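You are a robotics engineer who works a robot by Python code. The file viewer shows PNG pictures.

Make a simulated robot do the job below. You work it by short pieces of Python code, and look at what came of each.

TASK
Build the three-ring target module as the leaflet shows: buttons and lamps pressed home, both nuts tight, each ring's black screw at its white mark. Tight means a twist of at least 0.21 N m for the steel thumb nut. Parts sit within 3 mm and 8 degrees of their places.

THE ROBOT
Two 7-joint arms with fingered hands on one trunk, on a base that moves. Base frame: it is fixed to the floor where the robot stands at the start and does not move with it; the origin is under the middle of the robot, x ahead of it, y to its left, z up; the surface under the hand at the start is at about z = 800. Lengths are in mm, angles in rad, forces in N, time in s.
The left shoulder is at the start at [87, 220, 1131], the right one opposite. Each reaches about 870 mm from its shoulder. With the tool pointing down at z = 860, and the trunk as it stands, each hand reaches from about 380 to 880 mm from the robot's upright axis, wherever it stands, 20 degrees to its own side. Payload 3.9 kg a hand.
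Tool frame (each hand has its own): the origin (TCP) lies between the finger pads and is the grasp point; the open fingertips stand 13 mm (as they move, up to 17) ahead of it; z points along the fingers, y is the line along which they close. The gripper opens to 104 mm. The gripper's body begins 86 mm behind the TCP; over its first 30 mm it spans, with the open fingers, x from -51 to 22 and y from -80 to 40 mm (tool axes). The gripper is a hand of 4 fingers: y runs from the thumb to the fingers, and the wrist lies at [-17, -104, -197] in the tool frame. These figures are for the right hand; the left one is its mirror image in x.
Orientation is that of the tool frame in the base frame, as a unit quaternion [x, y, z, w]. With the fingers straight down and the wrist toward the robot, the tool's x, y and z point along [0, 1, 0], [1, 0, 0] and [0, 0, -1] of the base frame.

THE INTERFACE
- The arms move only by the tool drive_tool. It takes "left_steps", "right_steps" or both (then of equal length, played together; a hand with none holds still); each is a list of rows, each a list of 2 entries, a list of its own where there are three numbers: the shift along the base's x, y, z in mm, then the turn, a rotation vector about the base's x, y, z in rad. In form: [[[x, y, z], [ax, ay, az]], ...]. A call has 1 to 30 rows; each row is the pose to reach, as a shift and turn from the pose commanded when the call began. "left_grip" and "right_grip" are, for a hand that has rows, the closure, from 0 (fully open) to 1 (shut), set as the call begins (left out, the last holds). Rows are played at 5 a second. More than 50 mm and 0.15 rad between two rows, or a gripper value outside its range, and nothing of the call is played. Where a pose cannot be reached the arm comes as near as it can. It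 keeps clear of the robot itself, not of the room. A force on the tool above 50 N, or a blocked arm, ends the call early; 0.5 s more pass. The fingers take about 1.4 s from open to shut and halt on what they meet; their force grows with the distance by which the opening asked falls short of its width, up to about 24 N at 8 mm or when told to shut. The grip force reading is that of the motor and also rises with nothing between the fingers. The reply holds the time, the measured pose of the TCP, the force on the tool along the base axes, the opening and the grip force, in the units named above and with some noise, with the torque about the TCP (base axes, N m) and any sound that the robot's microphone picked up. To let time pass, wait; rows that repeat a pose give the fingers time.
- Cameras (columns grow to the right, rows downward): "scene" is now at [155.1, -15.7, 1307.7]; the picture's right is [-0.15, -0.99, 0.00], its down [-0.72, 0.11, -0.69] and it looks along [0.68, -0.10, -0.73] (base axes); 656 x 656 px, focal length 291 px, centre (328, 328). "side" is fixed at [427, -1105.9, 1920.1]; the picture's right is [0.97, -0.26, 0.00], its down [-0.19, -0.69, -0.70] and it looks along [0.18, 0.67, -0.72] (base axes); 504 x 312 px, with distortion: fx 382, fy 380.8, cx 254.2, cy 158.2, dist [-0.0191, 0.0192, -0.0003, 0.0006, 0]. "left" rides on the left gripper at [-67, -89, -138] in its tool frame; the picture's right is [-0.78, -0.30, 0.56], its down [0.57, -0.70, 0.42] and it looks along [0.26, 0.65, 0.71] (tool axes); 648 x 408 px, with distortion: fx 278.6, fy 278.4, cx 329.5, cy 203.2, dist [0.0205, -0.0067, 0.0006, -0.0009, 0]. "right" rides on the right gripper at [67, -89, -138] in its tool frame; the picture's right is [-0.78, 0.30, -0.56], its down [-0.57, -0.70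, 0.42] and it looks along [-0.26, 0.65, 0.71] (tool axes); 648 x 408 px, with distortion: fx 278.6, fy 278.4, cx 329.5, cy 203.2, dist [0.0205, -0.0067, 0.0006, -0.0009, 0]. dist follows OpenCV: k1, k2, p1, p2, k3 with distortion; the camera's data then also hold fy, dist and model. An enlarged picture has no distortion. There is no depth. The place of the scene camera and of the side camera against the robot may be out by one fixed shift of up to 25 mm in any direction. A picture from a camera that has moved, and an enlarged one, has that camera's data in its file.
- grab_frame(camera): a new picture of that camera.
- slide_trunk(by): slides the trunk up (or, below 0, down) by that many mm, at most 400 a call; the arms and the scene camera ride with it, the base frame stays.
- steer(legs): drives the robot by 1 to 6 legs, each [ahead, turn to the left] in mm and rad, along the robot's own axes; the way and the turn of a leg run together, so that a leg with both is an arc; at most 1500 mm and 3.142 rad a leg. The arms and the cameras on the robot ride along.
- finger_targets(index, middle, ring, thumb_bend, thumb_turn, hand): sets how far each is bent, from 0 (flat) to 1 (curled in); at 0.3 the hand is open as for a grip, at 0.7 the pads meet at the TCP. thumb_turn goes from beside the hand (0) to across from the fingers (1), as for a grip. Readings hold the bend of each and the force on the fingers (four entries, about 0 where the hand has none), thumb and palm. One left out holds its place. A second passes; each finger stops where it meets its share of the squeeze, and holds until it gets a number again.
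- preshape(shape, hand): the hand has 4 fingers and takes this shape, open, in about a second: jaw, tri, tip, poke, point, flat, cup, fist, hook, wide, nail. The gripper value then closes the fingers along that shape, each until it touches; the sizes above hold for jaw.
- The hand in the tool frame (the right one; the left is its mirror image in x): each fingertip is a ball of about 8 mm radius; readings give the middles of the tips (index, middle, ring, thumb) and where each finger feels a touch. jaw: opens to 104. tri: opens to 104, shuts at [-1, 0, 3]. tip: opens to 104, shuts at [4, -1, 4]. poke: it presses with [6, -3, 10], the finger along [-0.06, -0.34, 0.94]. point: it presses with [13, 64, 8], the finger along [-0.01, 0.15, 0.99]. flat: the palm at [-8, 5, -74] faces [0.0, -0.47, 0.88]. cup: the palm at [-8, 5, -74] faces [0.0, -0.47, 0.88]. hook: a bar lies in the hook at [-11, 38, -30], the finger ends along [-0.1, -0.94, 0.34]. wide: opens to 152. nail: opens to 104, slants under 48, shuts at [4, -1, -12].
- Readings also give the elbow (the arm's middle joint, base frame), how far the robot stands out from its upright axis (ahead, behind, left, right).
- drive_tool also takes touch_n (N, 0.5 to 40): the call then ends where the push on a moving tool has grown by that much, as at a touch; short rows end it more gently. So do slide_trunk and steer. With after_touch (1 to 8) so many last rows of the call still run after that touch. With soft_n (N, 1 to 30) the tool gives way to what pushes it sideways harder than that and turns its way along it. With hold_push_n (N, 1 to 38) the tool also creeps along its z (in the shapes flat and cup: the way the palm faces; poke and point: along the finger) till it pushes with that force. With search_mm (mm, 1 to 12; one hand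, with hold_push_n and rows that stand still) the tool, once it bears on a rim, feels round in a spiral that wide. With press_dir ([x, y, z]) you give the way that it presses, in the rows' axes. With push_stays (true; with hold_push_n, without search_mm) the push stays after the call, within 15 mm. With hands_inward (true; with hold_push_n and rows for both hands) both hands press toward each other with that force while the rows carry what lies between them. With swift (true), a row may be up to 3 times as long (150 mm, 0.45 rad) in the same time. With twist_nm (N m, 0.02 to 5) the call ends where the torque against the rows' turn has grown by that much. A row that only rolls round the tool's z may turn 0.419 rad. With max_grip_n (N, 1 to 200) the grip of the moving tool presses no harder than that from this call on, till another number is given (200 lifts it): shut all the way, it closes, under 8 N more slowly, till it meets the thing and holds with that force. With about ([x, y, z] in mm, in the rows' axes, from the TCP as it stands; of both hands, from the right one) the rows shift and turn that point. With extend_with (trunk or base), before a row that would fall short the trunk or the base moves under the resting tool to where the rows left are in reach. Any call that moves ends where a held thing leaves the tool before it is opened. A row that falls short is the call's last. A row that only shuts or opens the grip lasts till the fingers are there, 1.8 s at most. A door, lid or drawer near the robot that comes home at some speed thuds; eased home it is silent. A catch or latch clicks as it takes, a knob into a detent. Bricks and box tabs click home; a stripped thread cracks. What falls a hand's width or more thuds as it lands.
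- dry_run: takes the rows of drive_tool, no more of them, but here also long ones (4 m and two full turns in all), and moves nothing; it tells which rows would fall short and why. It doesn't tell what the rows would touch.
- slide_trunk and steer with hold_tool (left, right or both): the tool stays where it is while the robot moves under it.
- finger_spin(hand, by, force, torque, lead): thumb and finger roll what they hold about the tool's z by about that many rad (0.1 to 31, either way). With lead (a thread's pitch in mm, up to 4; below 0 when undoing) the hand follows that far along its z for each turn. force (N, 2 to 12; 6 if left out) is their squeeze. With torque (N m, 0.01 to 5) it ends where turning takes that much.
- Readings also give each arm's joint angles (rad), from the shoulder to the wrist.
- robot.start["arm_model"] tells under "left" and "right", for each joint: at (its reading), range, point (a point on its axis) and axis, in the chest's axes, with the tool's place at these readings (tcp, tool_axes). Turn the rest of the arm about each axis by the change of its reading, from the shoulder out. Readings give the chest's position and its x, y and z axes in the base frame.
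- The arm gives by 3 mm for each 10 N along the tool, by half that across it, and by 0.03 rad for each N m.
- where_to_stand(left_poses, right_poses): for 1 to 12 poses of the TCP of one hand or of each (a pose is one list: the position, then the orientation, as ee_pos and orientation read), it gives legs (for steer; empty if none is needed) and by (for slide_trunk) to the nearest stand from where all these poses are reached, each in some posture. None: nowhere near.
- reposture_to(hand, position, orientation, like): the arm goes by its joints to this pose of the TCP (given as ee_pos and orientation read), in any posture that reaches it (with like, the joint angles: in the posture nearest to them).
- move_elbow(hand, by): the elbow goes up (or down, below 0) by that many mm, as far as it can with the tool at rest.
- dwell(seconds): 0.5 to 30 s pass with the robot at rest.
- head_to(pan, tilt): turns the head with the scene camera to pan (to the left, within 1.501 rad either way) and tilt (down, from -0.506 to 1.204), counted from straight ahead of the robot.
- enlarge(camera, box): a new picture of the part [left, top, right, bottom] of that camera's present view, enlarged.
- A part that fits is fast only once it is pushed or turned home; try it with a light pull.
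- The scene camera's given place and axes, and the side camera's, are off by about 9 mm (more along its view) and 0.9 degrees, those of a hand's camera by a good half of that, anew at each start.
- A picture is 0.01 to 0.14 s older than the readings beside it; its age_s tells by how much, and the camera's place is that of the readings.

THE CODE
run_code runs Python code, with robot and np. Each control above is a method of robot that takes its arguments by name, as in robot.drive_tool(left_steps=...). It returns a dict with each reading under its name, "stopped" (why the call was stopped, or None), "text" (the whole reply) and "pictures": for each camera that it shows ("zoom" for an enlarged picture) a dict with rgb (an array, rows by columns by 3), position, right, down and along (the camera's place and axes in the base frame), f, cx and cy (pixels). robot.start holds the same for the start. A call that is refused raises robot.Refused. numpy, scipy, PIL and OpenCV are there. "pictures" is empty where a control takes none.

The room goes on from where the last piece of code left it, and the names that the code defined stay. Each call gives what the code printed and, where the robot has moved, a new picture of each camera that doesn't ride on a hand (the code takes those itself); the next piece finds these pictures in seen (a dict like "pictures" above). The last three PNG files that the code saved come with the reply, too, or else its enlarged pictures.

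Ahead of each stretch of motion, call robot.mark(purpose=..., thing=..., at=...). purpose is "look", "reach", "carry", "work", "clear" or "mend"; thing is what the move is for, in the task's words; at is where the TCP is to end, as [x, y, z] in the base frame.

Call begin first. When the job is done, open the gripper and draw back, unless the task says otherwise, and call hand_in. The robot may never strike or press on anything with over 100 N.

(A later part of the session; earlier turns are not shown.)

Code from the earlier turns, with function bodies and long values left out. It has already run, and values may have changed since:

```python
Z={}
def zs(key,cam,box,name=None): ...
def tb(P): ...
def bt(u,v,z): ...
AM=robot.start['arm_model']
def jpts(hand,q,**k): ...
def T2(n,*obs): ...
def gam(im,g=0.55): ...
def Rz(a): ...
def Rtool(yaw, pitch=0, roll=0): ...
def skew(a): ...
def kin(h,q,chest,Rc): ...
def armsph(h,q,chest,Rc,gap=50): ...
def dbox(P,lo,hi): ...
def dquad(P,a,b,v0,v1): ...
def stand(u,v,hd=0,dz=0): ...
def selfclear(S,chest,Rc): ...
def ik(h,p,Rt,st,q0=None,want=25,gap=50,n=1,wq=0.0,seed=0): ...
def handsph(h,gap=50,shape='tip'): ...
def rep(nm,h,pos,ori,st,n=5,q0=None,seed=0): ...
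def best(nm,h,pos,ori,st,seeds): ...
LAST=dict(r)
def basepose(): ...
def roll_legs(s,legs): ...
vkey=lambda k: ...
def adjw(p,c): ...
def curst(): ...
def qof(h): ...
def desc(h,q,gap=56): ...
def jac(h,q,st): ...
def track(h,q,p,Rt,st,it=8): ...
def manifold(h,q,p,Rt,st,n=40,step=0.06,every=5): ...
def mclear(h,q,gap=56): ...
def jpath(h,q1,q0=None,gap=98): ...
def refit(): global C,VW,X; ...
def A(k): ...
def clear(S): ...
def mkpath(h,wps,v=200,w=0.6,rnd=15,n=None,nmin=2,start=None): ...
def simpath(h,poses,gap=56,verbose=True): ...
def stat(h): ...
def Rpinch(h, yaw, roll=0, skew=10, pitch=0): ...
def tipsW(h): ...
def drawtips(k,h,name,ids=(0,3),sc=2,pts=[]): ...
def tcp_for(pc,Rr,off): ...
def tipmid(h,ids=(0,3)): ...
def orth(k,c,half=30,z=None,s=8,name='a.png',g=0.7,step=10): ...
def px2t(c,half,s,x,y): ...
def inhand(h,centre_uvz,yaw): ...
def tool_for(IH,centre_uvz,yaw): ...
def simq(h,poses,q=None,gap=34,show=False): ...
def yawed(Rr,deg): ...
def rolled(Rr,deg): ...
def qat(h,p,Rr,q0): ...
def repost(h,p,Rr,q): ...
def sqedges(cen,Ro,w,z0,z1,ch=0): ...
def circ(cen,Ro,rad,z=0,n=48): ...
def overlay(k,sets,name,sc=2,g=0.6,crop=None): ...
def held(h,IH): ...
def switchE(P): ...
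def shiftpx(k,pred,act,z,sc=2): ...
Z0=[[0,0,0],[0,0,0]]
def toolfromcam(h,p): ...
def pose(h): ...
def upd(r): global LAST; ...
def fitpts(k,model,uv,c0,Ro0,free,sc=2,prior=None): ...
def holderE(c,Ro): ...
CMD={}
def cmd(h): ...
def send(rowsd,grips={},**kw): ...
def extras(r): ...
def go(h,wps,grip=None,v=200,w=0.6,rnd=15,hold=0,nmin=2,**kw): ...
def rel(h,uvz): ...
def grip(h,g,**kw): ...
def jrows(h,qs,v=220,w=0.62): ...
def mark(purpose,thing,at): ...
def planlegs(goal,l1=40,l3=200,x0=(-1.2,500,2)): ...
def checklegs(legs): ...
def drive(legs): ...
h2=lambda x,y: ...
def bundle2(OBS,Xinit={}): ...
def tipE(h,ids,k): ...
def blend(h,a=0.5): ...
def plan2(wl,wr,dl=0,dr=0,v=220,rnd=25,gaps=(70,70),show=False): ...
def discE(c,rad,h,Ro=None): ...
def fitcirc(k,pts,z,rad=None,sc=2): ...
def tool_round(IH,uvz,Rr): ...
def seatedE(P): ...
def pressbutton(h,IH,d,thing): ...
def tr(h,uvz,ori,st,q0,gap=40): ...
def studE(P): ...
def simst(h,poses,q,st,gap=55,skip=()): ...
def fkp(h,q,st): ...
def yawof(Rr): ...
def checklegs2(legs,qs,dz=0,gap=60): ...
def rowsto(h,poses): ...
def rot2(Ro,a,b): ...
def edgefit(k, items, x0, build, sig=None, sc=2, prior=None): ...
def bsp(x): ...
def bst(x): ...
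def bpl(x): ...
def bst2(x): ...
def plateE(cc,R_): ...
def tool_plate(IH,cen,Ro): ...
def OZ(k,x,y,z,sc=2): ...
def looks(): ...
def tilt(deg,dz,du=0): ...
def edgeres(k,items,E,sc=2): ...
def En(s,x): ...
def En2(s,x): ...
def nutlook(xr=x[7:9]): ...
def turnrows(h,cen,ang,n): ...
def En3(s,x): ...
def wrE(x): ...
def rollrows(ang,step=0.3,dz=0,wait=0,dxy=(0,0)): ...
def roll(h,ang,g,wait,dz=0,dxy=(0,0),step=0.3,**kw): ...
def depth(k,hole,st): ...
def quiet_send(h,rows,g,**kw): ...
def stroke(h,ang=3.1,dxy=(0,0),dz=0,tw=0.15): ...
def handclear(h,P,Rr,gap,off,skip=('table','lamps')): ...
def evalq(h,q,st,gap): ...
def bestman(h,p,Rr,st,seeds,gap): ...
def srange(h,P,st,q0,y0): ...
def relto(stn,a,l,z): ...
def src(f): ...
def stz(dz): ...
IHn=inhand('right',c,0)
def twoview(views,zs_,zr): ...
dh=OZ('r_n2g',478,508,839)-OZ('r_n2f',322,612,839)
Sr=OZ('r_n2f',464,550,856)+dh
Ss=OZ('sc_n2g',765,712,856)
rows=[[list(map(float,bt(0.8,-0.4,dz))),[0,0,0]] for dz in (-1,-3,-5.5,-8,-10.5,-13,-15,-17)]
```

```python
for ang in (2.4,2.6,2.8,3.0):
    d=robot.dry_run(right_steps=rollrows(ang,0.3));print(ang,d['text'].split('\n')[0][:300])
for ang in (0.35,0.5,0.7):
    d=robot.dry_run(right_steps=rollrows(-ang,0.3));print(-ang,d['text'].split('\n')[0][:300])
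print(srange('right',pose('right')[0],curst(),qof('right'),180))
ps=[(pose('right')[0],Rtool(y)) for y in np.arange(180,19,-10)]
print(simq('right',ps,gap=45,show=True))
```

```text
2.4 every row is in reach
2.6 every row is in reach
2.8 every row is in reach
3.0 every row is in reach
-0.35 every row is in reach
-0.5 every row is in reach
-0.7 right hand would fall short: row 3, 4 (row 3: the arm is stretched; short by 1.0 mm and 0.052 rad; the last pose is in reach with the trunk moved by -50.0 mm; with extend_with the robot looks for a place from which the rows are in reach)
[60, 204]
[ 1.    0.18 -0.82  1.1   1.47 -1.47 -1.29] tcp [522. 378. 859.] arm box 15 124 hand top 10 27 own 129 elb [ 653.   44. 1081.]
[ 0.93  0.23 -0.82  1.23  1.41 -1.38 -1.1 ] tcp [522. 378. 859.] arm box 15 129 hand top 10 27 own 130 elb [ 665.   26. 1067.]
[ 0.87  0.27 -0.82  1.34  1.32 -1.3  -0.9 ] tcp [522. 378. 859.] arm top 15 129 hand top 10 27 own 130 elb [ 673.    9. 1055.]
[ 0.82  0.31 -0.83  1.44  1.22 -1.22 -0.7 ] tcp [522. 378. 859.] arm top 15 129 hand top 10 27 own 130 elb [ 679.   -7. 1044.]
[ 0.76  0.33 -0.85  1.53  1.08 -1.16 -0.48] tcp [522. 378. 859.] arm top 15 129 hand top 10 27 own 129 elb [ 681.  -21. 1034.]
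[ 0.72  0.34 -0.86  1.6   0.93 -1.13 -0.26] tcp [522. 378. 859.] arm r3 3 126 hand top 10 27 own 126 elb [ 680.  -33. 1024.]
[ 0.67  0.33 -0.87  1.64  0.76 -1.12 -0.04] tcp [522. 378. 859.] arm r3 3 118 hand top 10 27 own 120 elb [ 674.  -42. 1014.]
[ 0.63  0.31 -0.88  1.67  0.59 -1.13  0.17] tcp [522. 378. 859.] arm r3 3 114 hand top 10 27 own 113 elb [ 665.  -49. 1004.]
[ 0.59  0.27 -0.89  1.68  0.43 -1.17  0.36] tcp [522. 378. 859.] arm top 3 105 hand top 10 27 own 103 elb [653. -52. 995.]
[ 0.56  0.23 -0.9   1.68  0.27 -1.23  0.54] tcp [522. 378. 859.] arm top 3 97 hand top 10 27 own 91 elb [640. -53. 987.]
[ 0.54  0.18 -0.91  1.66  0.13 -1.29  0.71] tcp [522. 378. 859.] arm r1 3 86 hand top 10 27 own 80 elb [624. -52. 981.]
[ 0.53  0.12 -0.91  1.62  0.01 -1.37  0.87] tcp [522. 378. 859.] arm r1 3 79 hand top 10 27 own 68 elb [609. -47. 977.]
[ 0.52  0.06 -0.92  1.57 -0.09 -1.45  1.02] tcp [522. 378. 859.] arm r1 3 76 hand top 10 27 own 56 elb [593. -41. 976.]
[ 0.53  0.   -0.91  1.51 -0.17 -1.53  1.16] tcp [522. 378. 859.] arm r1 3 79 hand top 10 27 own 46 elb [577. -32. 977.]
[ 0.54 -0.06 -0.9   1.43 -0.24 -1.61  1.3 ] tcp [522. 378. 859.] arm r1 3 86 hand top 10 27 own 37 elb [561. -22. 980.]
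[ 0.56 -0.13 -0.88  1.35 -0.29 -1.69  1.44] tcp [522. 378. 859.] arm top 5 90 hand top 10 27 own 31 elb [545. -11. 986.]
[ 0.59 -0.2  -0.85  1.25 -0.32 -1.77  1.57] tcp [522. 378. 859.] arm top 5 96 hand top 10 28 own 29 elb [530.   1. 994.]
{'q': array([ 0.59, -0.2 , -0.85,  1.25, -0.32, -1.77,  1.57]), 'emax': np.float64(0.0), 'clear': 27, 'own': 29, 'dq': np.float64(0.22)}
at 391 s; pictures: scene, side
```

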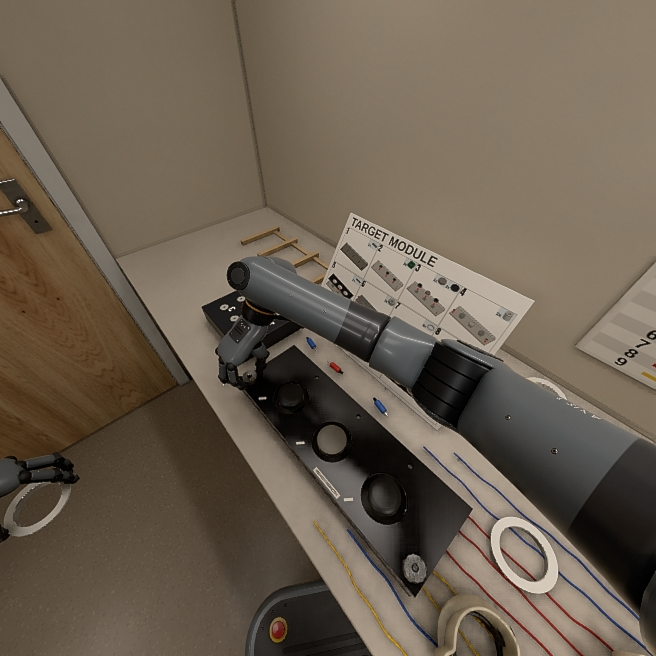

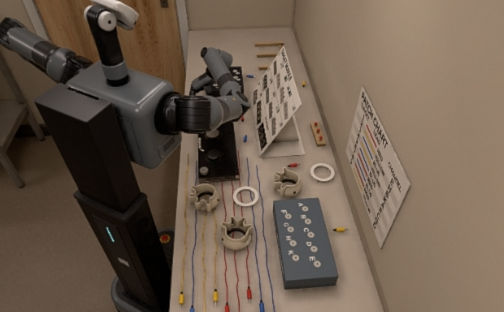

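```python
mark('work','second thumb nut',pose('right')[0])
cn=held('right',IHn)[0];ab=cn-pose('right')[0];ab[2]=0
rows=rollrows(2.5,0.3,-1.3)
r=send({'right':rows},about=[float(a) for a in ab],twist_nm=0.15)
CMD.pop('right',None)
print(tb(held('right',IHn)[0]))
zs('sc_n2i','scene',[215,345,275,405]);overlay('sc_n2i',[],'b.png',g=0.55)
```

```text
right t 393.1 stopped None tcp [524.75 380.45 858.57] yaw 36.9 F [-5.1, 2.6, 0.6] T [-0.02, 0.06, -0.01] gap 23.4 gf 9.7 [6.3, 2.8, 0.0, 0.0, 10.9, 0.1]
  q [ 0.67  0.04 -1.03  1.44 -0.06 -1.66  1.49] rm top 5 101 hand top 10 26 own 70 elb [596.  -7. 999.]
  off cmd [2.79 2.4  1.28] [ 0.23 -0.23  0.25]
   left_touch : [[-11.5, 46.0, 3.2], [10.2, 46.6, 3.5], None, [-0.1, -45.0, 2.1]]
   right_touch : [[5.4, 12.7, 4.1], [-7.8, 11.2, 2.6], None, [-0.4, -17.5, 3.0]]
   stops so far : 1
[523.31 378.1  860.42]
at 393 s; pictures: scene, side, b.png
```

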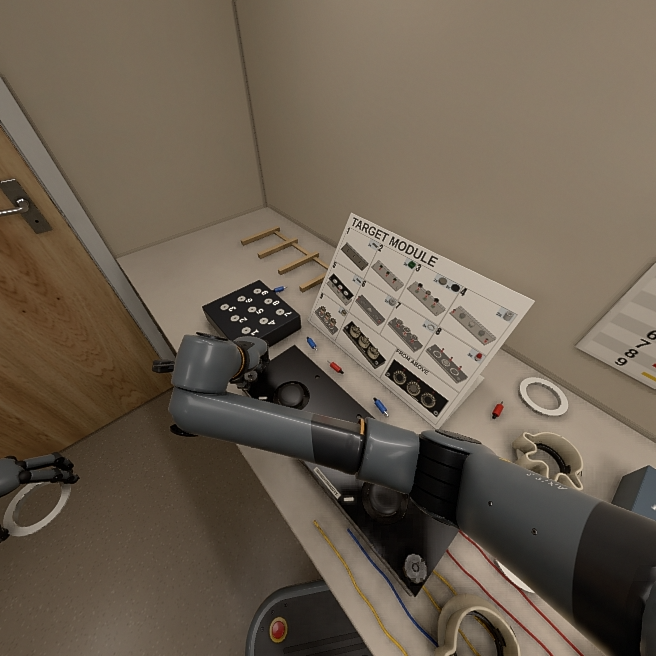

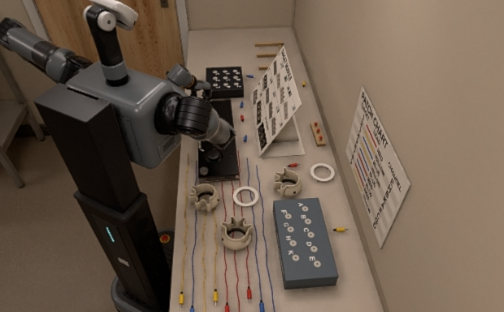

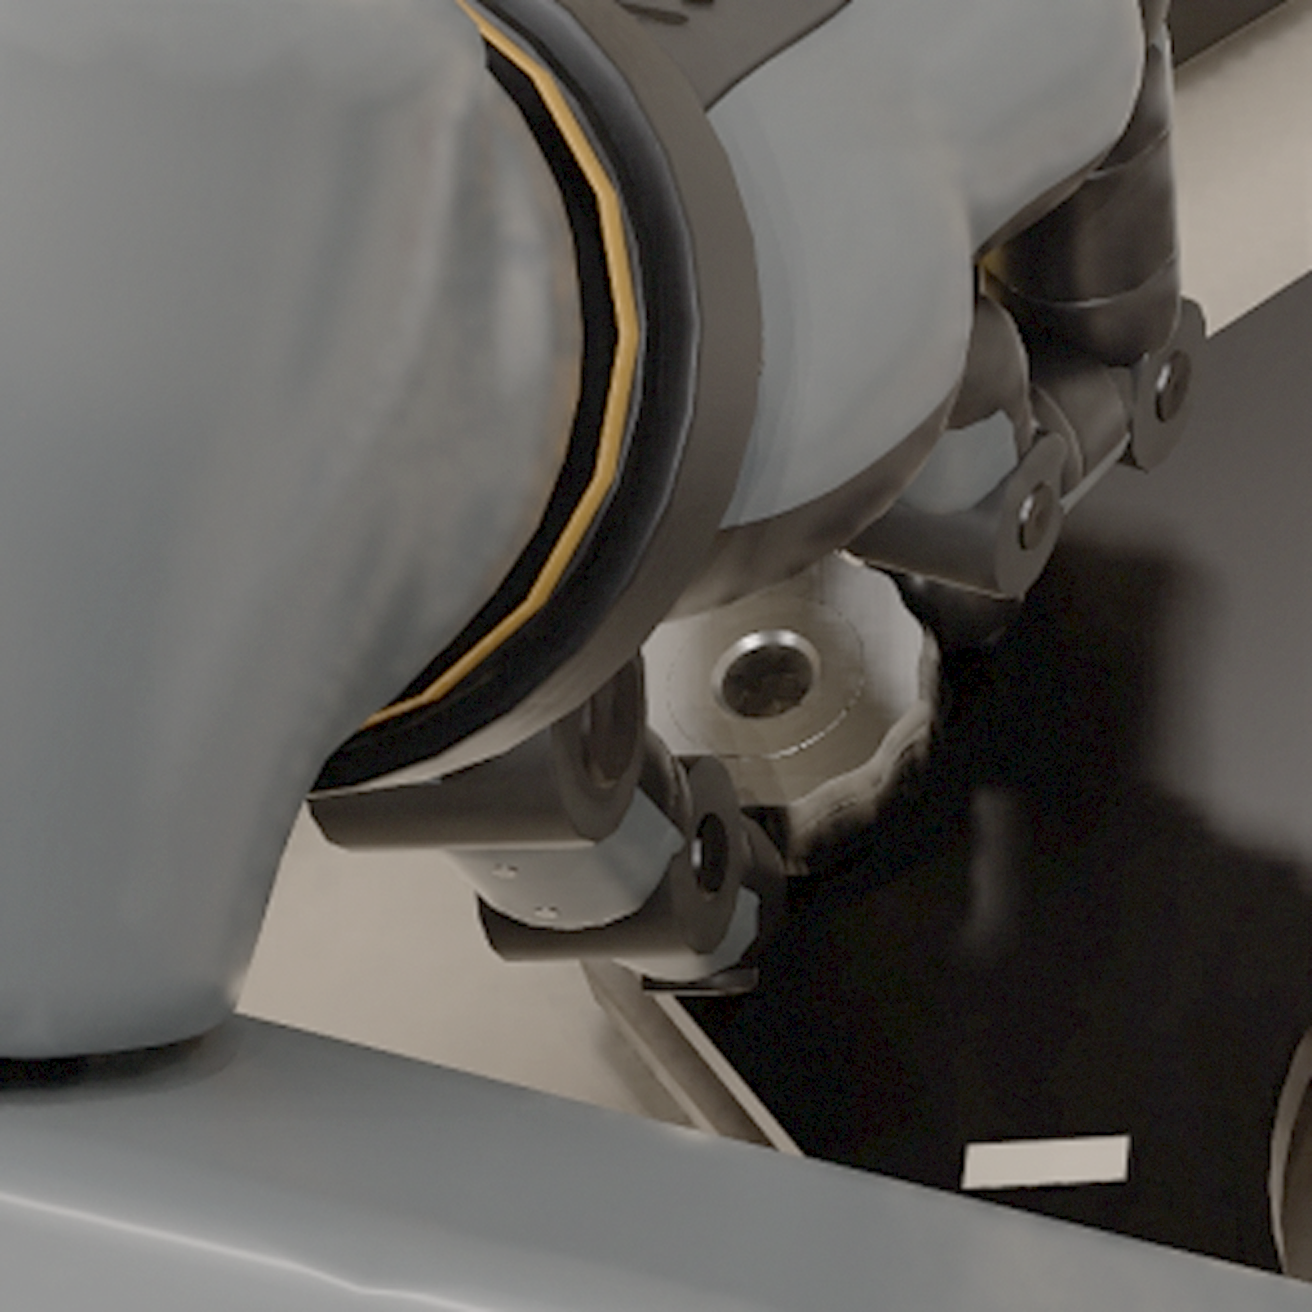

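```python
CMD['right']=(bt(525.95,381.4,857.3),Rtool(180-np.degrees(2.5)))
dxy=tuple(float(a) for a in bt(-2.2,-2.7,0)[:2])
r=quiet_send('right',rollrows(-2.88,0.36,0,2,dxy),0.57);print(r['stopped'],tb(pose('right')[0]),yawof(pose('right')[1]))
if r['stopped'] is None:
    r=quiet_send('right',rollrows(3.12,0.32,0,3),1,max_grip_n=10,twist_nm=0.15);stat('right')
if r['stopped'] is None:
    r=stroke('right',3.12,dz=-0.5);stat('right')
zs('r_n2j','right',[280,235,350,305]);overlay('r_n2j',[],'a.png',g=0.5)
```

```text
None [525.86 377.89 856.43] -158.39971610566883
right t 400.1 stopped None tcp [522.76 378.76 855.58] yaw 22.9 F [-2.7, 6.0, 0.5] T [0.01, 0.06, 0.01] gap 23.2 gf 10.2 [6.8, 3.5, 0.0, 0.0, 9.7, 0.0]
  q [ 0.73 -0.03 -1.04  1.33 -0.03 -1.78  1.71] rm top 5 107 hand top 10 26 own 66 elb [ 581.   12. 1009.]
t 408.8 None [523.63 379.31 855.1 ] yaw 23 F [-3.6, 5.0, 0.0] T [0.04, -0.02, 0.03] [6.6, 3.0, 0.1, 0.1, 10.0, 0.0] None
right t 408.8 stopped None tcp [523.85 379.35 856.68] yaw 22.7 F [-3.6, 5.0, 0.0] T [0.04, -0.02, 0.03] gap 23.5 gf 9.9 [6.6, 3.0, 0.1, 0.1, 10.0, 0.0]
  q [ 0.76 -0.   -1.07  1.34  0.02 -1.78  1.75] rm top 5 113 hand top 13 25 own 73 elb [ 590.   14. 1016.]
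at 409 s; pictures: scene, side, a.png
```

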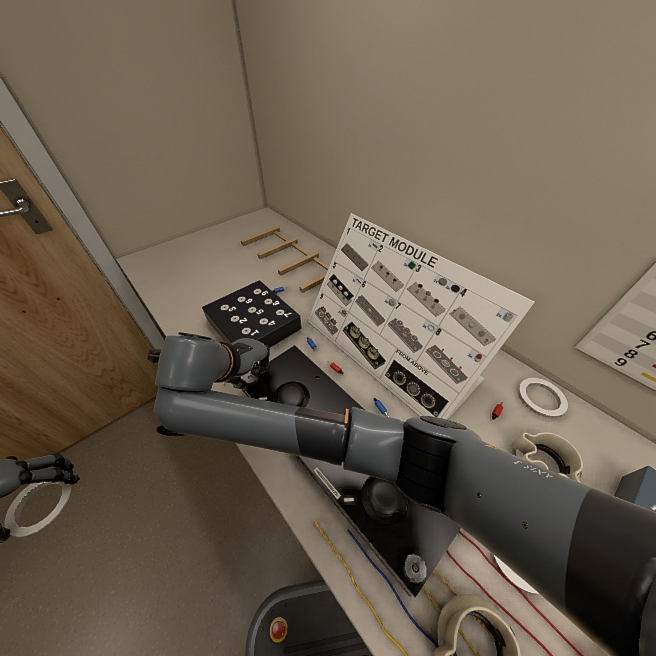

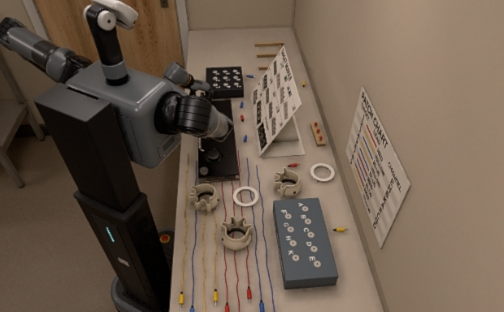

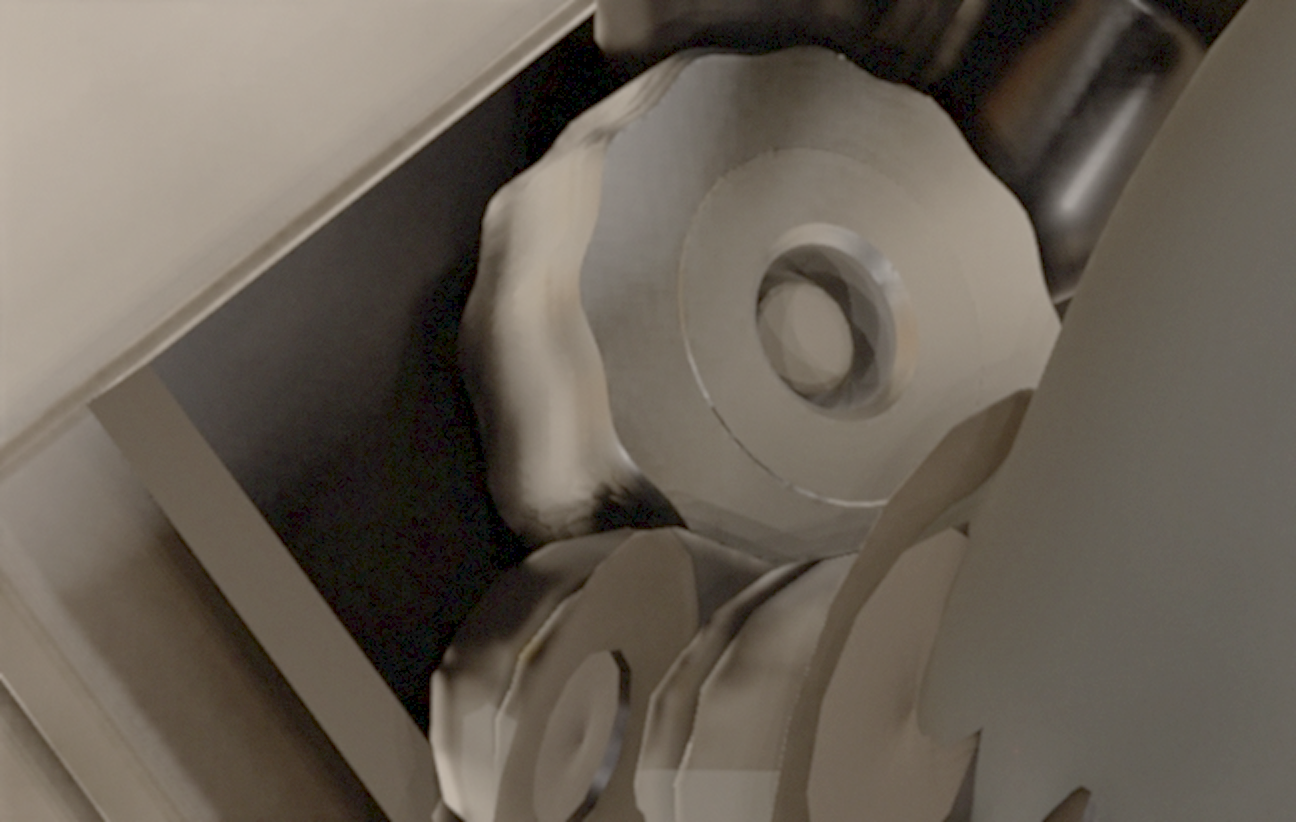

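```python
for i in range(7):
    dxy=tuple(float(a) for a in bt(-0.6,0.7,0)[:2]) if i==0 else (0,0)
    r=stroke('right',3.12,dxy=dxy,dz=-0.4 if i<3 else 0)
    if r['stopped'] is not None: break
stat('right');extras(r)
zs('r_n2k','right',[280,235,350,305]);overlay('r_n2k',[],'a.png',g=0.5)
```

```text
t 417.2 None [523.6  380.12 857.8 ] yaw 23 F [-2.0, 6.5, 0.2] T [0.0, 0.02, -0.03] [7.8, 3.0, 0.0, 0.1, 9.7, 0.0] None
t 425.8 None [523.15 377.82 855.  ] yaw 23 F [-1.8, 0.8, 0.4] T [0.04, -0.01, 0.01] [5.1, 4.4, 0.0, 0.1, 9.2, 0.0] None
t 433.7 None [522.91 378.69 854.6 ] yaw 23 F [-2.5, 1.7, -0.3] T [0.0, 0.03, 0.04] [5.4, 4.2, 0.1, 0.0, 9.2, 0.0] None
t 441.8 None [524.03 378.66 854.6 ] yaw 23 F [-3.1, 0.9, 0.8] T [-0.01, 0.02, 0.05] [4.2, 4.6, 0.0, 0.0, 10.6, 0.0] None
t 445.1 stopped in row 9 (left hand): the held thing left the tool; the commanded pose is now the measured one [527.71 377.1  853.4 ] yaw 136 F [0.4, 0.3, 1.1] T [0.06, -0.01, 0.03] [0.0, 0.0, 0.0, 0.1, 0.1, 0.0] thud
right t 445.1 stopped stopped in row 9 (left hand): the held thing left the tool; the commanded pose is now the measured one tcp [526.12 378.58 853.95] yaw 135.7 F [0.4, 0.3, 1.1] T [0.06, -0.01, 0.03] gap 44.8 gf 0.0 [0.0, 0.0, 0.0, 0.1, 0.1, 0.0]
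  q [ 1.19  0.59 -1.43  1.59  1.41 -0.69 -0.2 ] rm top 15 124 hand top 10 21 own 182 elb [ 742.    4. 1149.]
   heard : thud
   stops so far : 1
at 446 s; pictures: scene, side, a.png
```

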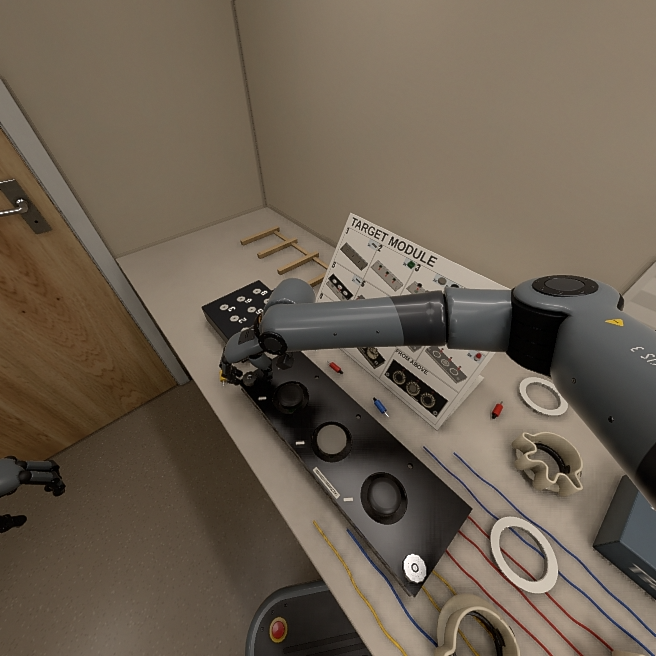

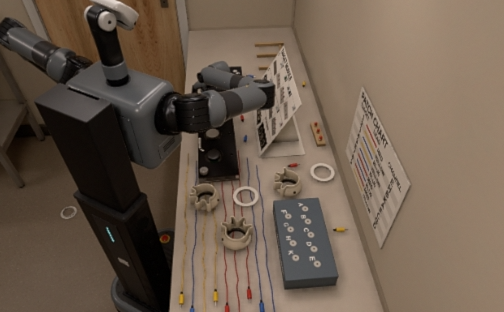

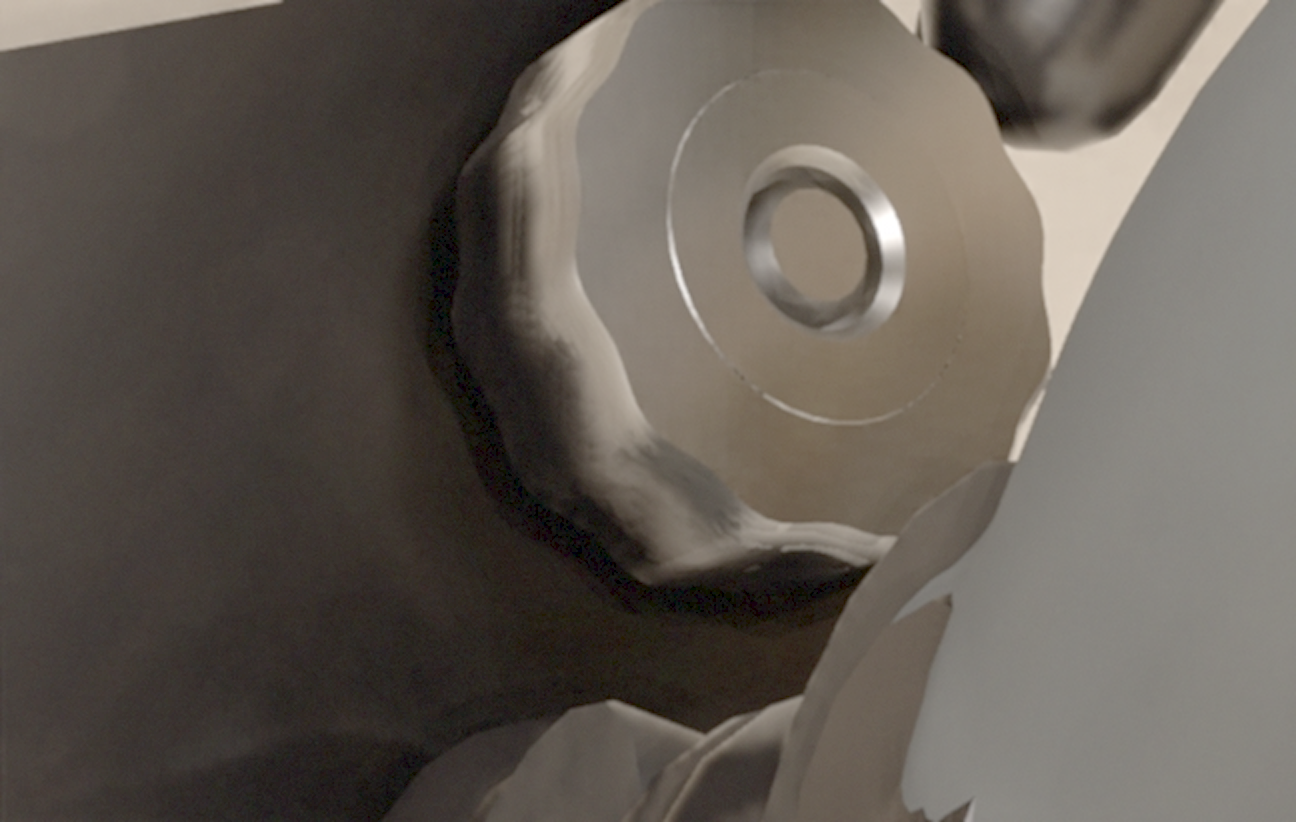

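```python
zs('sd_fl','side',[48,197,88,227]);overlay('sd_fl',[],'a.png',g=0.7)
P=OZ('sd_fl',648,408,8,sc=2);print(Z['sd_fl']['rgb'].shape,P)
zs('sd_fl0','side',[0,100,200,312]);overlay('sd_fl0',[],'b.png',g=0.7)
from scipy.spatial.transform import Rotation as Rot
for yw in (180,150,90):
    Rr=Rtool(yw)
    for h in('left','right'):
        try:
            w=robot.where_to_stand(**{h+'_poses':[[[float(a) for a in bt(P[0],P[1],12)],[float(a) for a in Rot.from_matrix(Rr).as_quat()]]]});print(h,yw,w['text'][:300])
        except Exception as e: print(h,yw,'ERR',e)
print(robot.start['text'][:3000])
```

```text
(313, 504, 3) [-332.81  439.07    8.  ]
left 180 ERR a pose must be a list of 7 entries
right 180 ERR a pose must be a list of 7 entries
left 150 ERR a pose must be a list of 7 entries
right 150 ERR a pose must be a list of 7 entries
left 90 ERR a pose must be a list of 7 entries
right 90 ERR a pose must be a list of 7 entries
t: 0.0
left_ee_pos: [553.5, 135.2, 1092.1]
left_orientation: [0.707, 0.707, 0.0, 0.0]
left_ft_force: [-0.7, 0.7, 0.1]
left_torque: [0.0, -0.02, -0.01]
left_finger_gap: 103.7
left_finger_force: 0.0
left_shape: jaw
left_bend: [0.3, 0.3, 0.3, 0.3, 0.98]
left_finger forces: [0.0, 0.1, 0.0, 0.1, 0.0, 0.0]
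left_fingertips: [[-12.8, 59.0, 3.0], [11.2, 60.6, 4.2], [34.5, 59.8, 0.6], [0.4, -60.2, 0.8]]
left_joint angles: [0.958, 0.714, -0.389, 2.121, 0.805, -2.011, 0.944]
left_elbow: [322.2, 360.1, 1033.3]
right_ee_pos: [534.4, -296.3, 1029.8]
right_orientation: [0.707, 0.707, 0.0, 0.0]
right_ft_force: [0.2, -0.6, 0.6]
right_torque: [-0.01, -0.01, -0.01]
right_finger_gap: 103.6
right_finger_force: 0.2
right_shape: jaw
right_bend: [0.3, 0.3, 0.3, 0.3, 0.98]
right_finger forces: [0.0, 0.0, 0.0, 0.0, 0.1, 0.0]
right_fingertips: [[12.3, 59.4, 2.3], [-11.4, 59.9, 3.6], [-34.8, 59.4, -0.1], [-0.1, -60.0, 1.3]]
right_joint angles: [0.503, 0.651, 0.073, 2.208, 0.656, -1.972, 0.457]
right_elbow: [239.9, -386.0, 944.2]
trunk travel left (down, up): [-575.0, 365.0]
robot x, y, heading: [-2.0, -0.9, -0.003]
stands out: [631.0, 235.0, 437.0, 461.0]
chest position: [0.9, 0.4, 1123.0]
chest axes: [[1.0, 0.0, -0.0002], [0.0, 1.0, 0.0], [0.0002, 0.0, 1.0]]
head pan, tilt: [-0.148, 0.813]
at 447 s; pictures: a.png, b.png
```

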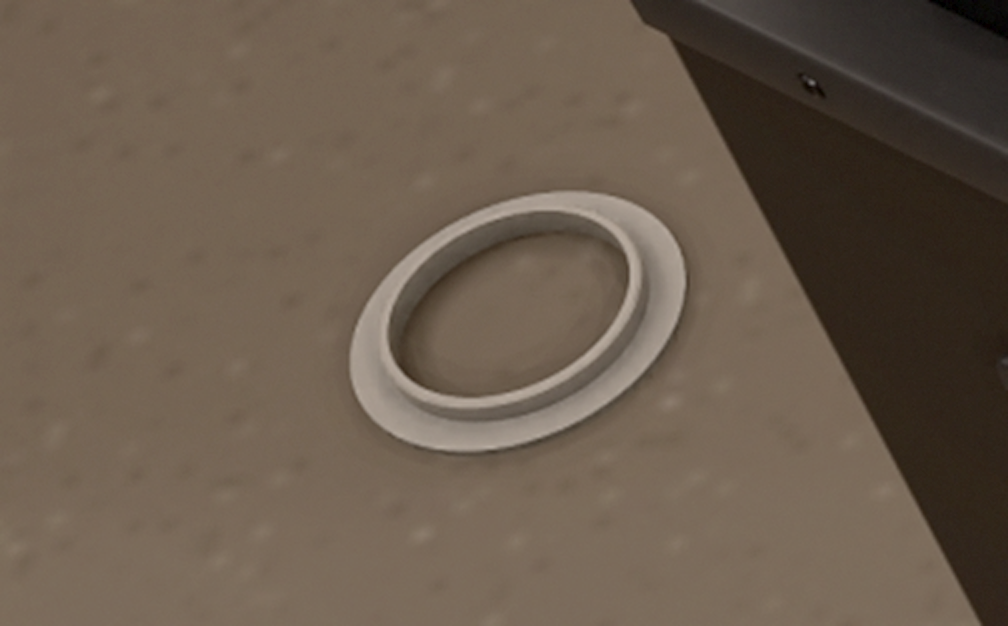

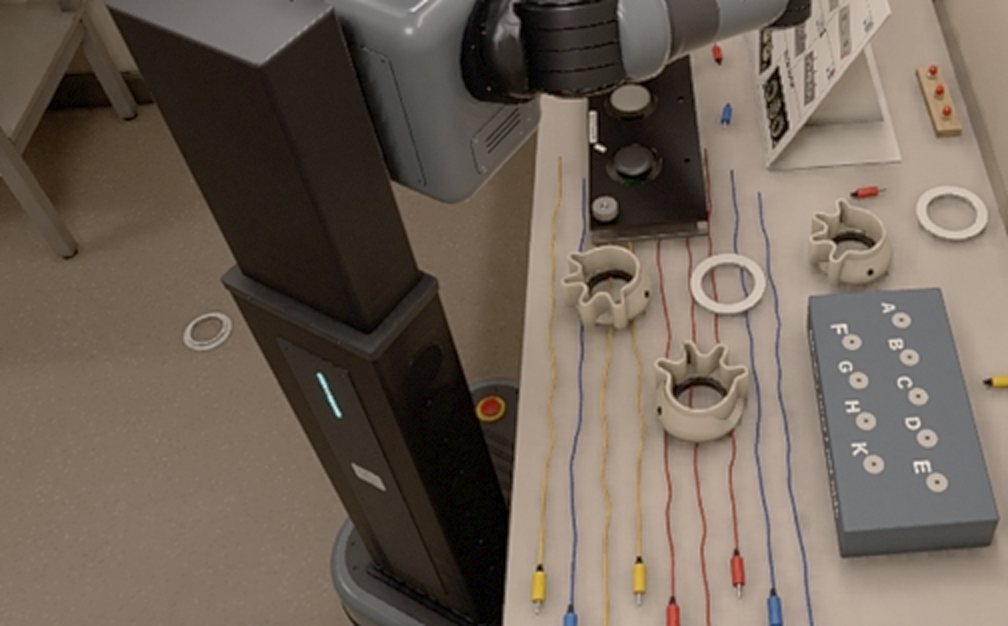

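```python
print(OZ('r_n2k',819,244,856))
CMD.clear()
p=tb(pose('right')[0]);print(p)
dxy=tuple(float(a) for a in bt(523.3-p[0],379.3-p[1],0)[:2])
a0=np.radians(201-yawof(pose('right')[1]))
r=quiet_send('right',rollrows(-a0,0.36,855-p[2],0,dxy),0.57);print(r['stopped'],tb(pose('right')[0]),yawof(pose('right')[1]))
if r['stopped'] is None:
    r=quiet_send('right',rollrows(3.1,0.32,0,3),1,max_grip_n=10,twist_nm=0.15);stat('right')
for i in range(3):
    if r['stopped'] is not None: break
    r=stroke('right',3.1)
stat('right');extras(r)
zs('r_n2l','right',[280,235,350,305]);overlay('r_n2l',[],'a.png',g=0.5)
```

```text
[524.25 378.95 856.  ]
[526.12 378.58 853.95]
None [522.46 377.13 855.73] -158.9069226252238
right t 453.9 stopped None tcp [523.56 379.65 854.11] yaw 23.6 F [-1.1, 1.2, -0.1] T [0.01, 0.01, 0.03] gap 21.3 gf 9.7 [5.3, 4.2, 0.0, 0.1, 8.7, 0.0]
  q [ 0.94  0.12 -1.25  1.41  0.33 -1.77  1.92] rm top 15 127 hand top 13 22 own 109 elb [ 631.   34. 1050.]
t 462.1 stopped in row 11 (right hand): the torque grew by the amount asked; the commanded pose is now the measured one [520.85 379.59 854.2 ] yaw 85 F [-1.1, 1.6, 0.1] T [0.04, 0.05, 0.17] [9.5, 5.0, 0.1, 0.0, 11.0, 0.0] None
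right t 462.1 stopped stopped in row 11 (right hand): the torque grew by the amount asked; the commanded pose is now the measured one tcp [521.24 379.48 854.96] yaw 85.0 F [-1.1, 1.6, 0.1] T [0.04, 0.05, 0.17] gap 15.5 gf 10.2 [9.5, 5.0, 0.1, 0.0, 11.0, 0.0]
  q [ 1.03  0.53 -1.41  1.72  0.5  -1.03  1.15] rm leaf 3 119 hand top 10 24 own 169 elb [ 729.   -9. 1100.]
   right_touch : [[6.5, 12.8, 5.0], [-10.3, 13.3, 4.1], None, [0.4, -16.1, 2.0]]
   stops so far : 1
at 463 s; pictures: scene, side, a.png
```

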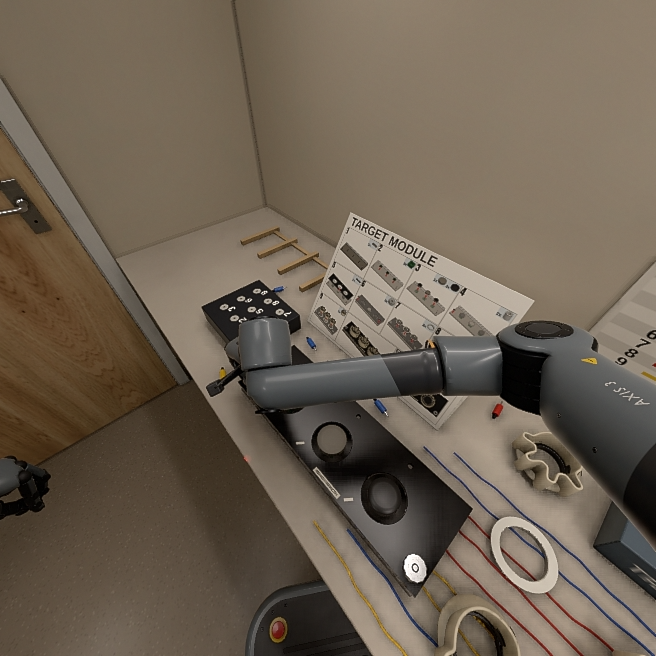

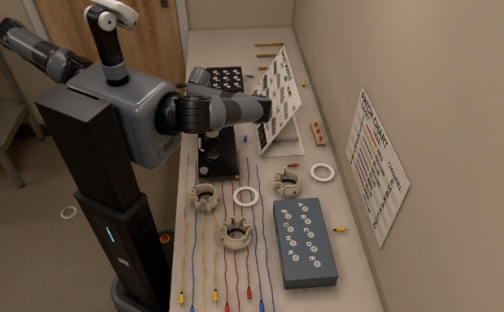

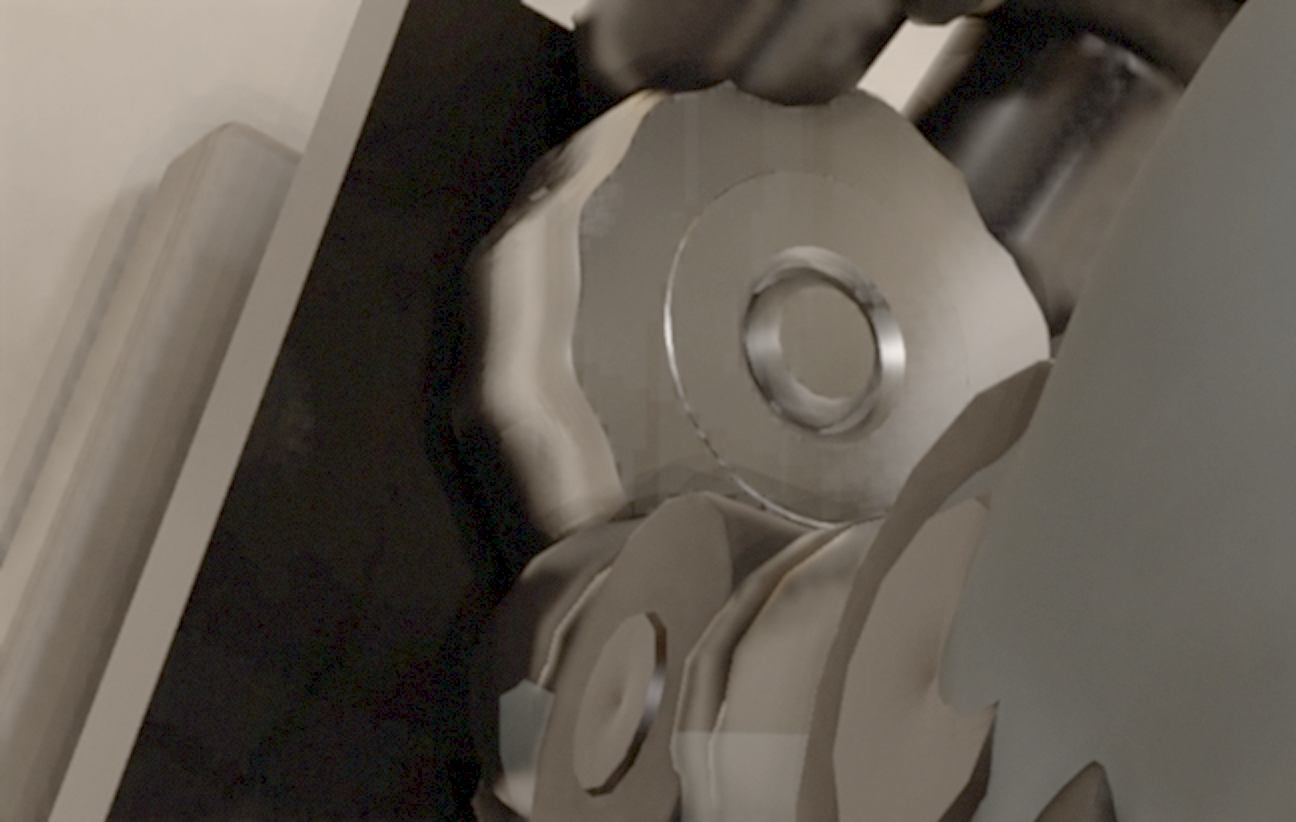

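```python
rows=[Z0,Z0]+[[[0,0,0],[0,0,-0.05*i]] for i in range(1,8)]
r=send({'right':rows},{'right':1},max_grip_n=200,twist_nm=0.13)
print(r['right_torque'])
zs('r_n2m','right',[280,235,350,305]);overlay('r_n2m',[],'a.png',g=0.5)
```

```text
right t 467.9 stopped stopped in row 7 (right hand): the torque grew by the amount asked; the commanded pose is now the measured one tcp [522.31 379.86 854.37] yaw 74.0 F [-0.3, 2.0, 0.3] T [0.0, 0.02, 0.3] gap 14.2 gf 24.0 [17.7, 11.7, 0.0, 0.1, 25.7, 0.1]
  q [ 1.    0.47 -1.39  1.71  0.43 -1.18  1.31] rm leaf 3 122 hand top 10 24 own 160 elb [ 717.   -4. 1088.]
   right_touch : [[6.2, 12.2, 4.0], [-9.3, 12.7, 4.0], None, [0.0, -16.7, 2.0]]
   stops so far : 1
[0.0, 0.02, 0.3]
at 469 s; pictures: scene, side, a.png
```

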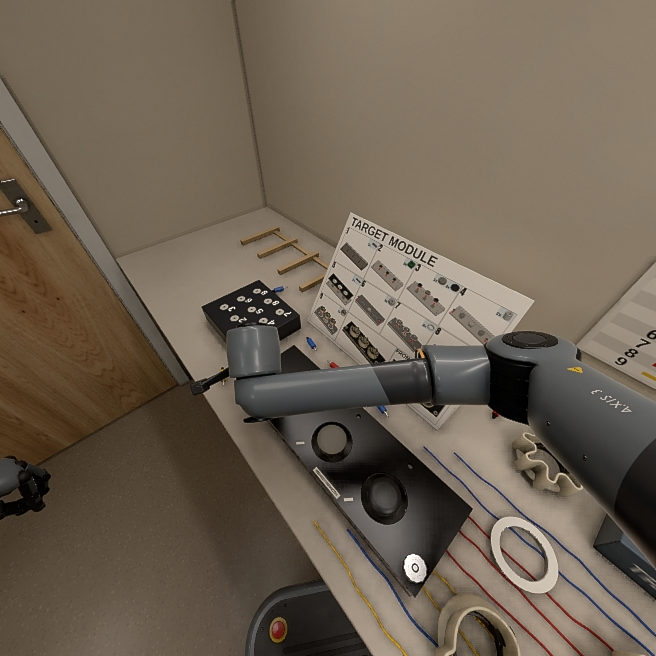

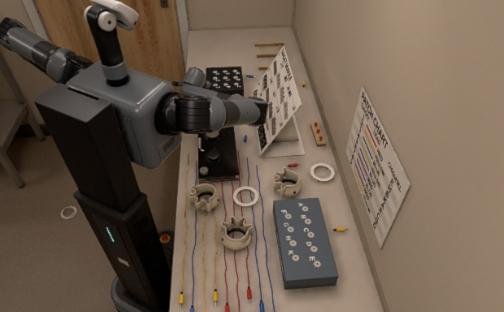

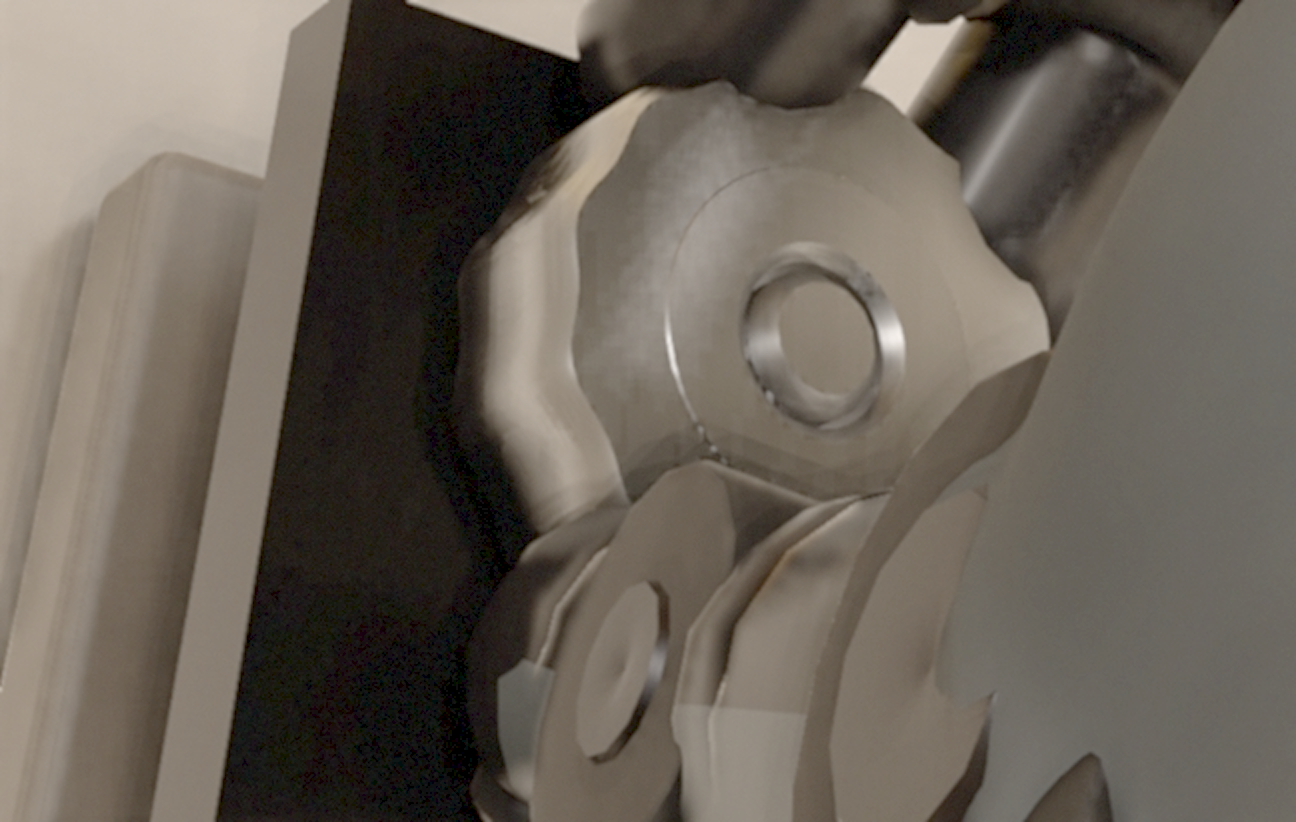

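```python
RF=OZ('sd_fl',518,321,3);print(RF)
fl=[(350,360),(372,295),(430,240),(500,203),(570,190),(640,205),(687,270),(670,335),(620,392),(545,435),(470,452),(400,437),(362,402)]
sp=[(380,345),(395,290),(450,237),(540,207),(600,215),(640,262),(630,315),(580,370),(480,409),(420,400)]
fitcirc('sd_fl',fl,3.3);fitcirc('sd_fl',sp,10.4)
for yw in (135,):
    Rr=Rtool(yw)
    for h in('left',):
        w=robot.where_to_stand(**{h+'_poses':[[float(a) for a in np.r_[bt(RF[0],RF[1],14),Rot.from_matrix(Rr).as_quat()]]]});print(h,yw,w['text'][:400])
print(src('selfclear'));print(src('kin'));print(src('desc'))
print(LAST['stands out'],LAST['trunk travel left (down, up)'])
print(np.array(AM['left']['range']))
```

```text
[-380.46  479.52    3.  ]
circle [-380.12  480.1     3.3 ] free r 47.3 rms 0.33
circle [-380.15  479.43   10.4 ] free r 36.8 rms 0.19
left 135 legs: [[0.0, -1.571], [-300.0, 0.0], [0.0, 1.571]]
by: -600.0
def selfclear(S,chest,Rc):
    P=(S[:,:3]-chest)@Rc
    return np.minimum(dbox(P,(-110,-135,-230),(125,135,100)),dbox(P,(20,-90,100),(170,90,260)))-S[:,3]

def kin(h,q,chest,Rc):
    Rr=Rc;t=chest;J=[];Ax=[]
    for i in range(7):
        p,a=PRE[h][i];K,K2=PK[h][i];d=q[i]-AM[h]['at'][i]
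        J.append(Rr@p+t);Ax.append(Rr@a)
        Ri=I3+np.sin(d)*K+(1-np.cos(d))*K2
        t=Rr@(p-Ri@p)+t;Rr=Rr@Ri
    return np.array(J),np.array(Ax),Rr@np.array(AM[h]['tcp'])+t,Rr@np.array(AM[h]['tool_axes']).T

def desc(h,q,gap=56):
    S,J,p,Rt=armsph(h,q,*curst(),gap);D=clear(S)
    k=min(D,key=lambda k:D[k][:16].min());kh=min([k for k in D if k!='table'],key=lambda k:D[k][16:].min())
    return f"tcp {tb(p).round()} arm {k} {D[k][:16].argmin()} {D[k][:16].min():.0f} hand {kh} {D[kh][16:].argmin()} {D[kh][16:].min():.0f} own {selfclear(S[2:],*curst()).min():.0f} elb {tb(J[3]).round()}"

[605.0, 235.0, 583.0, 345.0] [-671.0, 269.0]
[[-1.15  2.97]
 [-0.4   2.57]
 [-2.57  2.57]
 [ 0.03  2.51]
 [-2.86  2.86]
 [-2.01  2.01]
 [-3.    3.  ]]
at 471 s; pictures: scene, side
```

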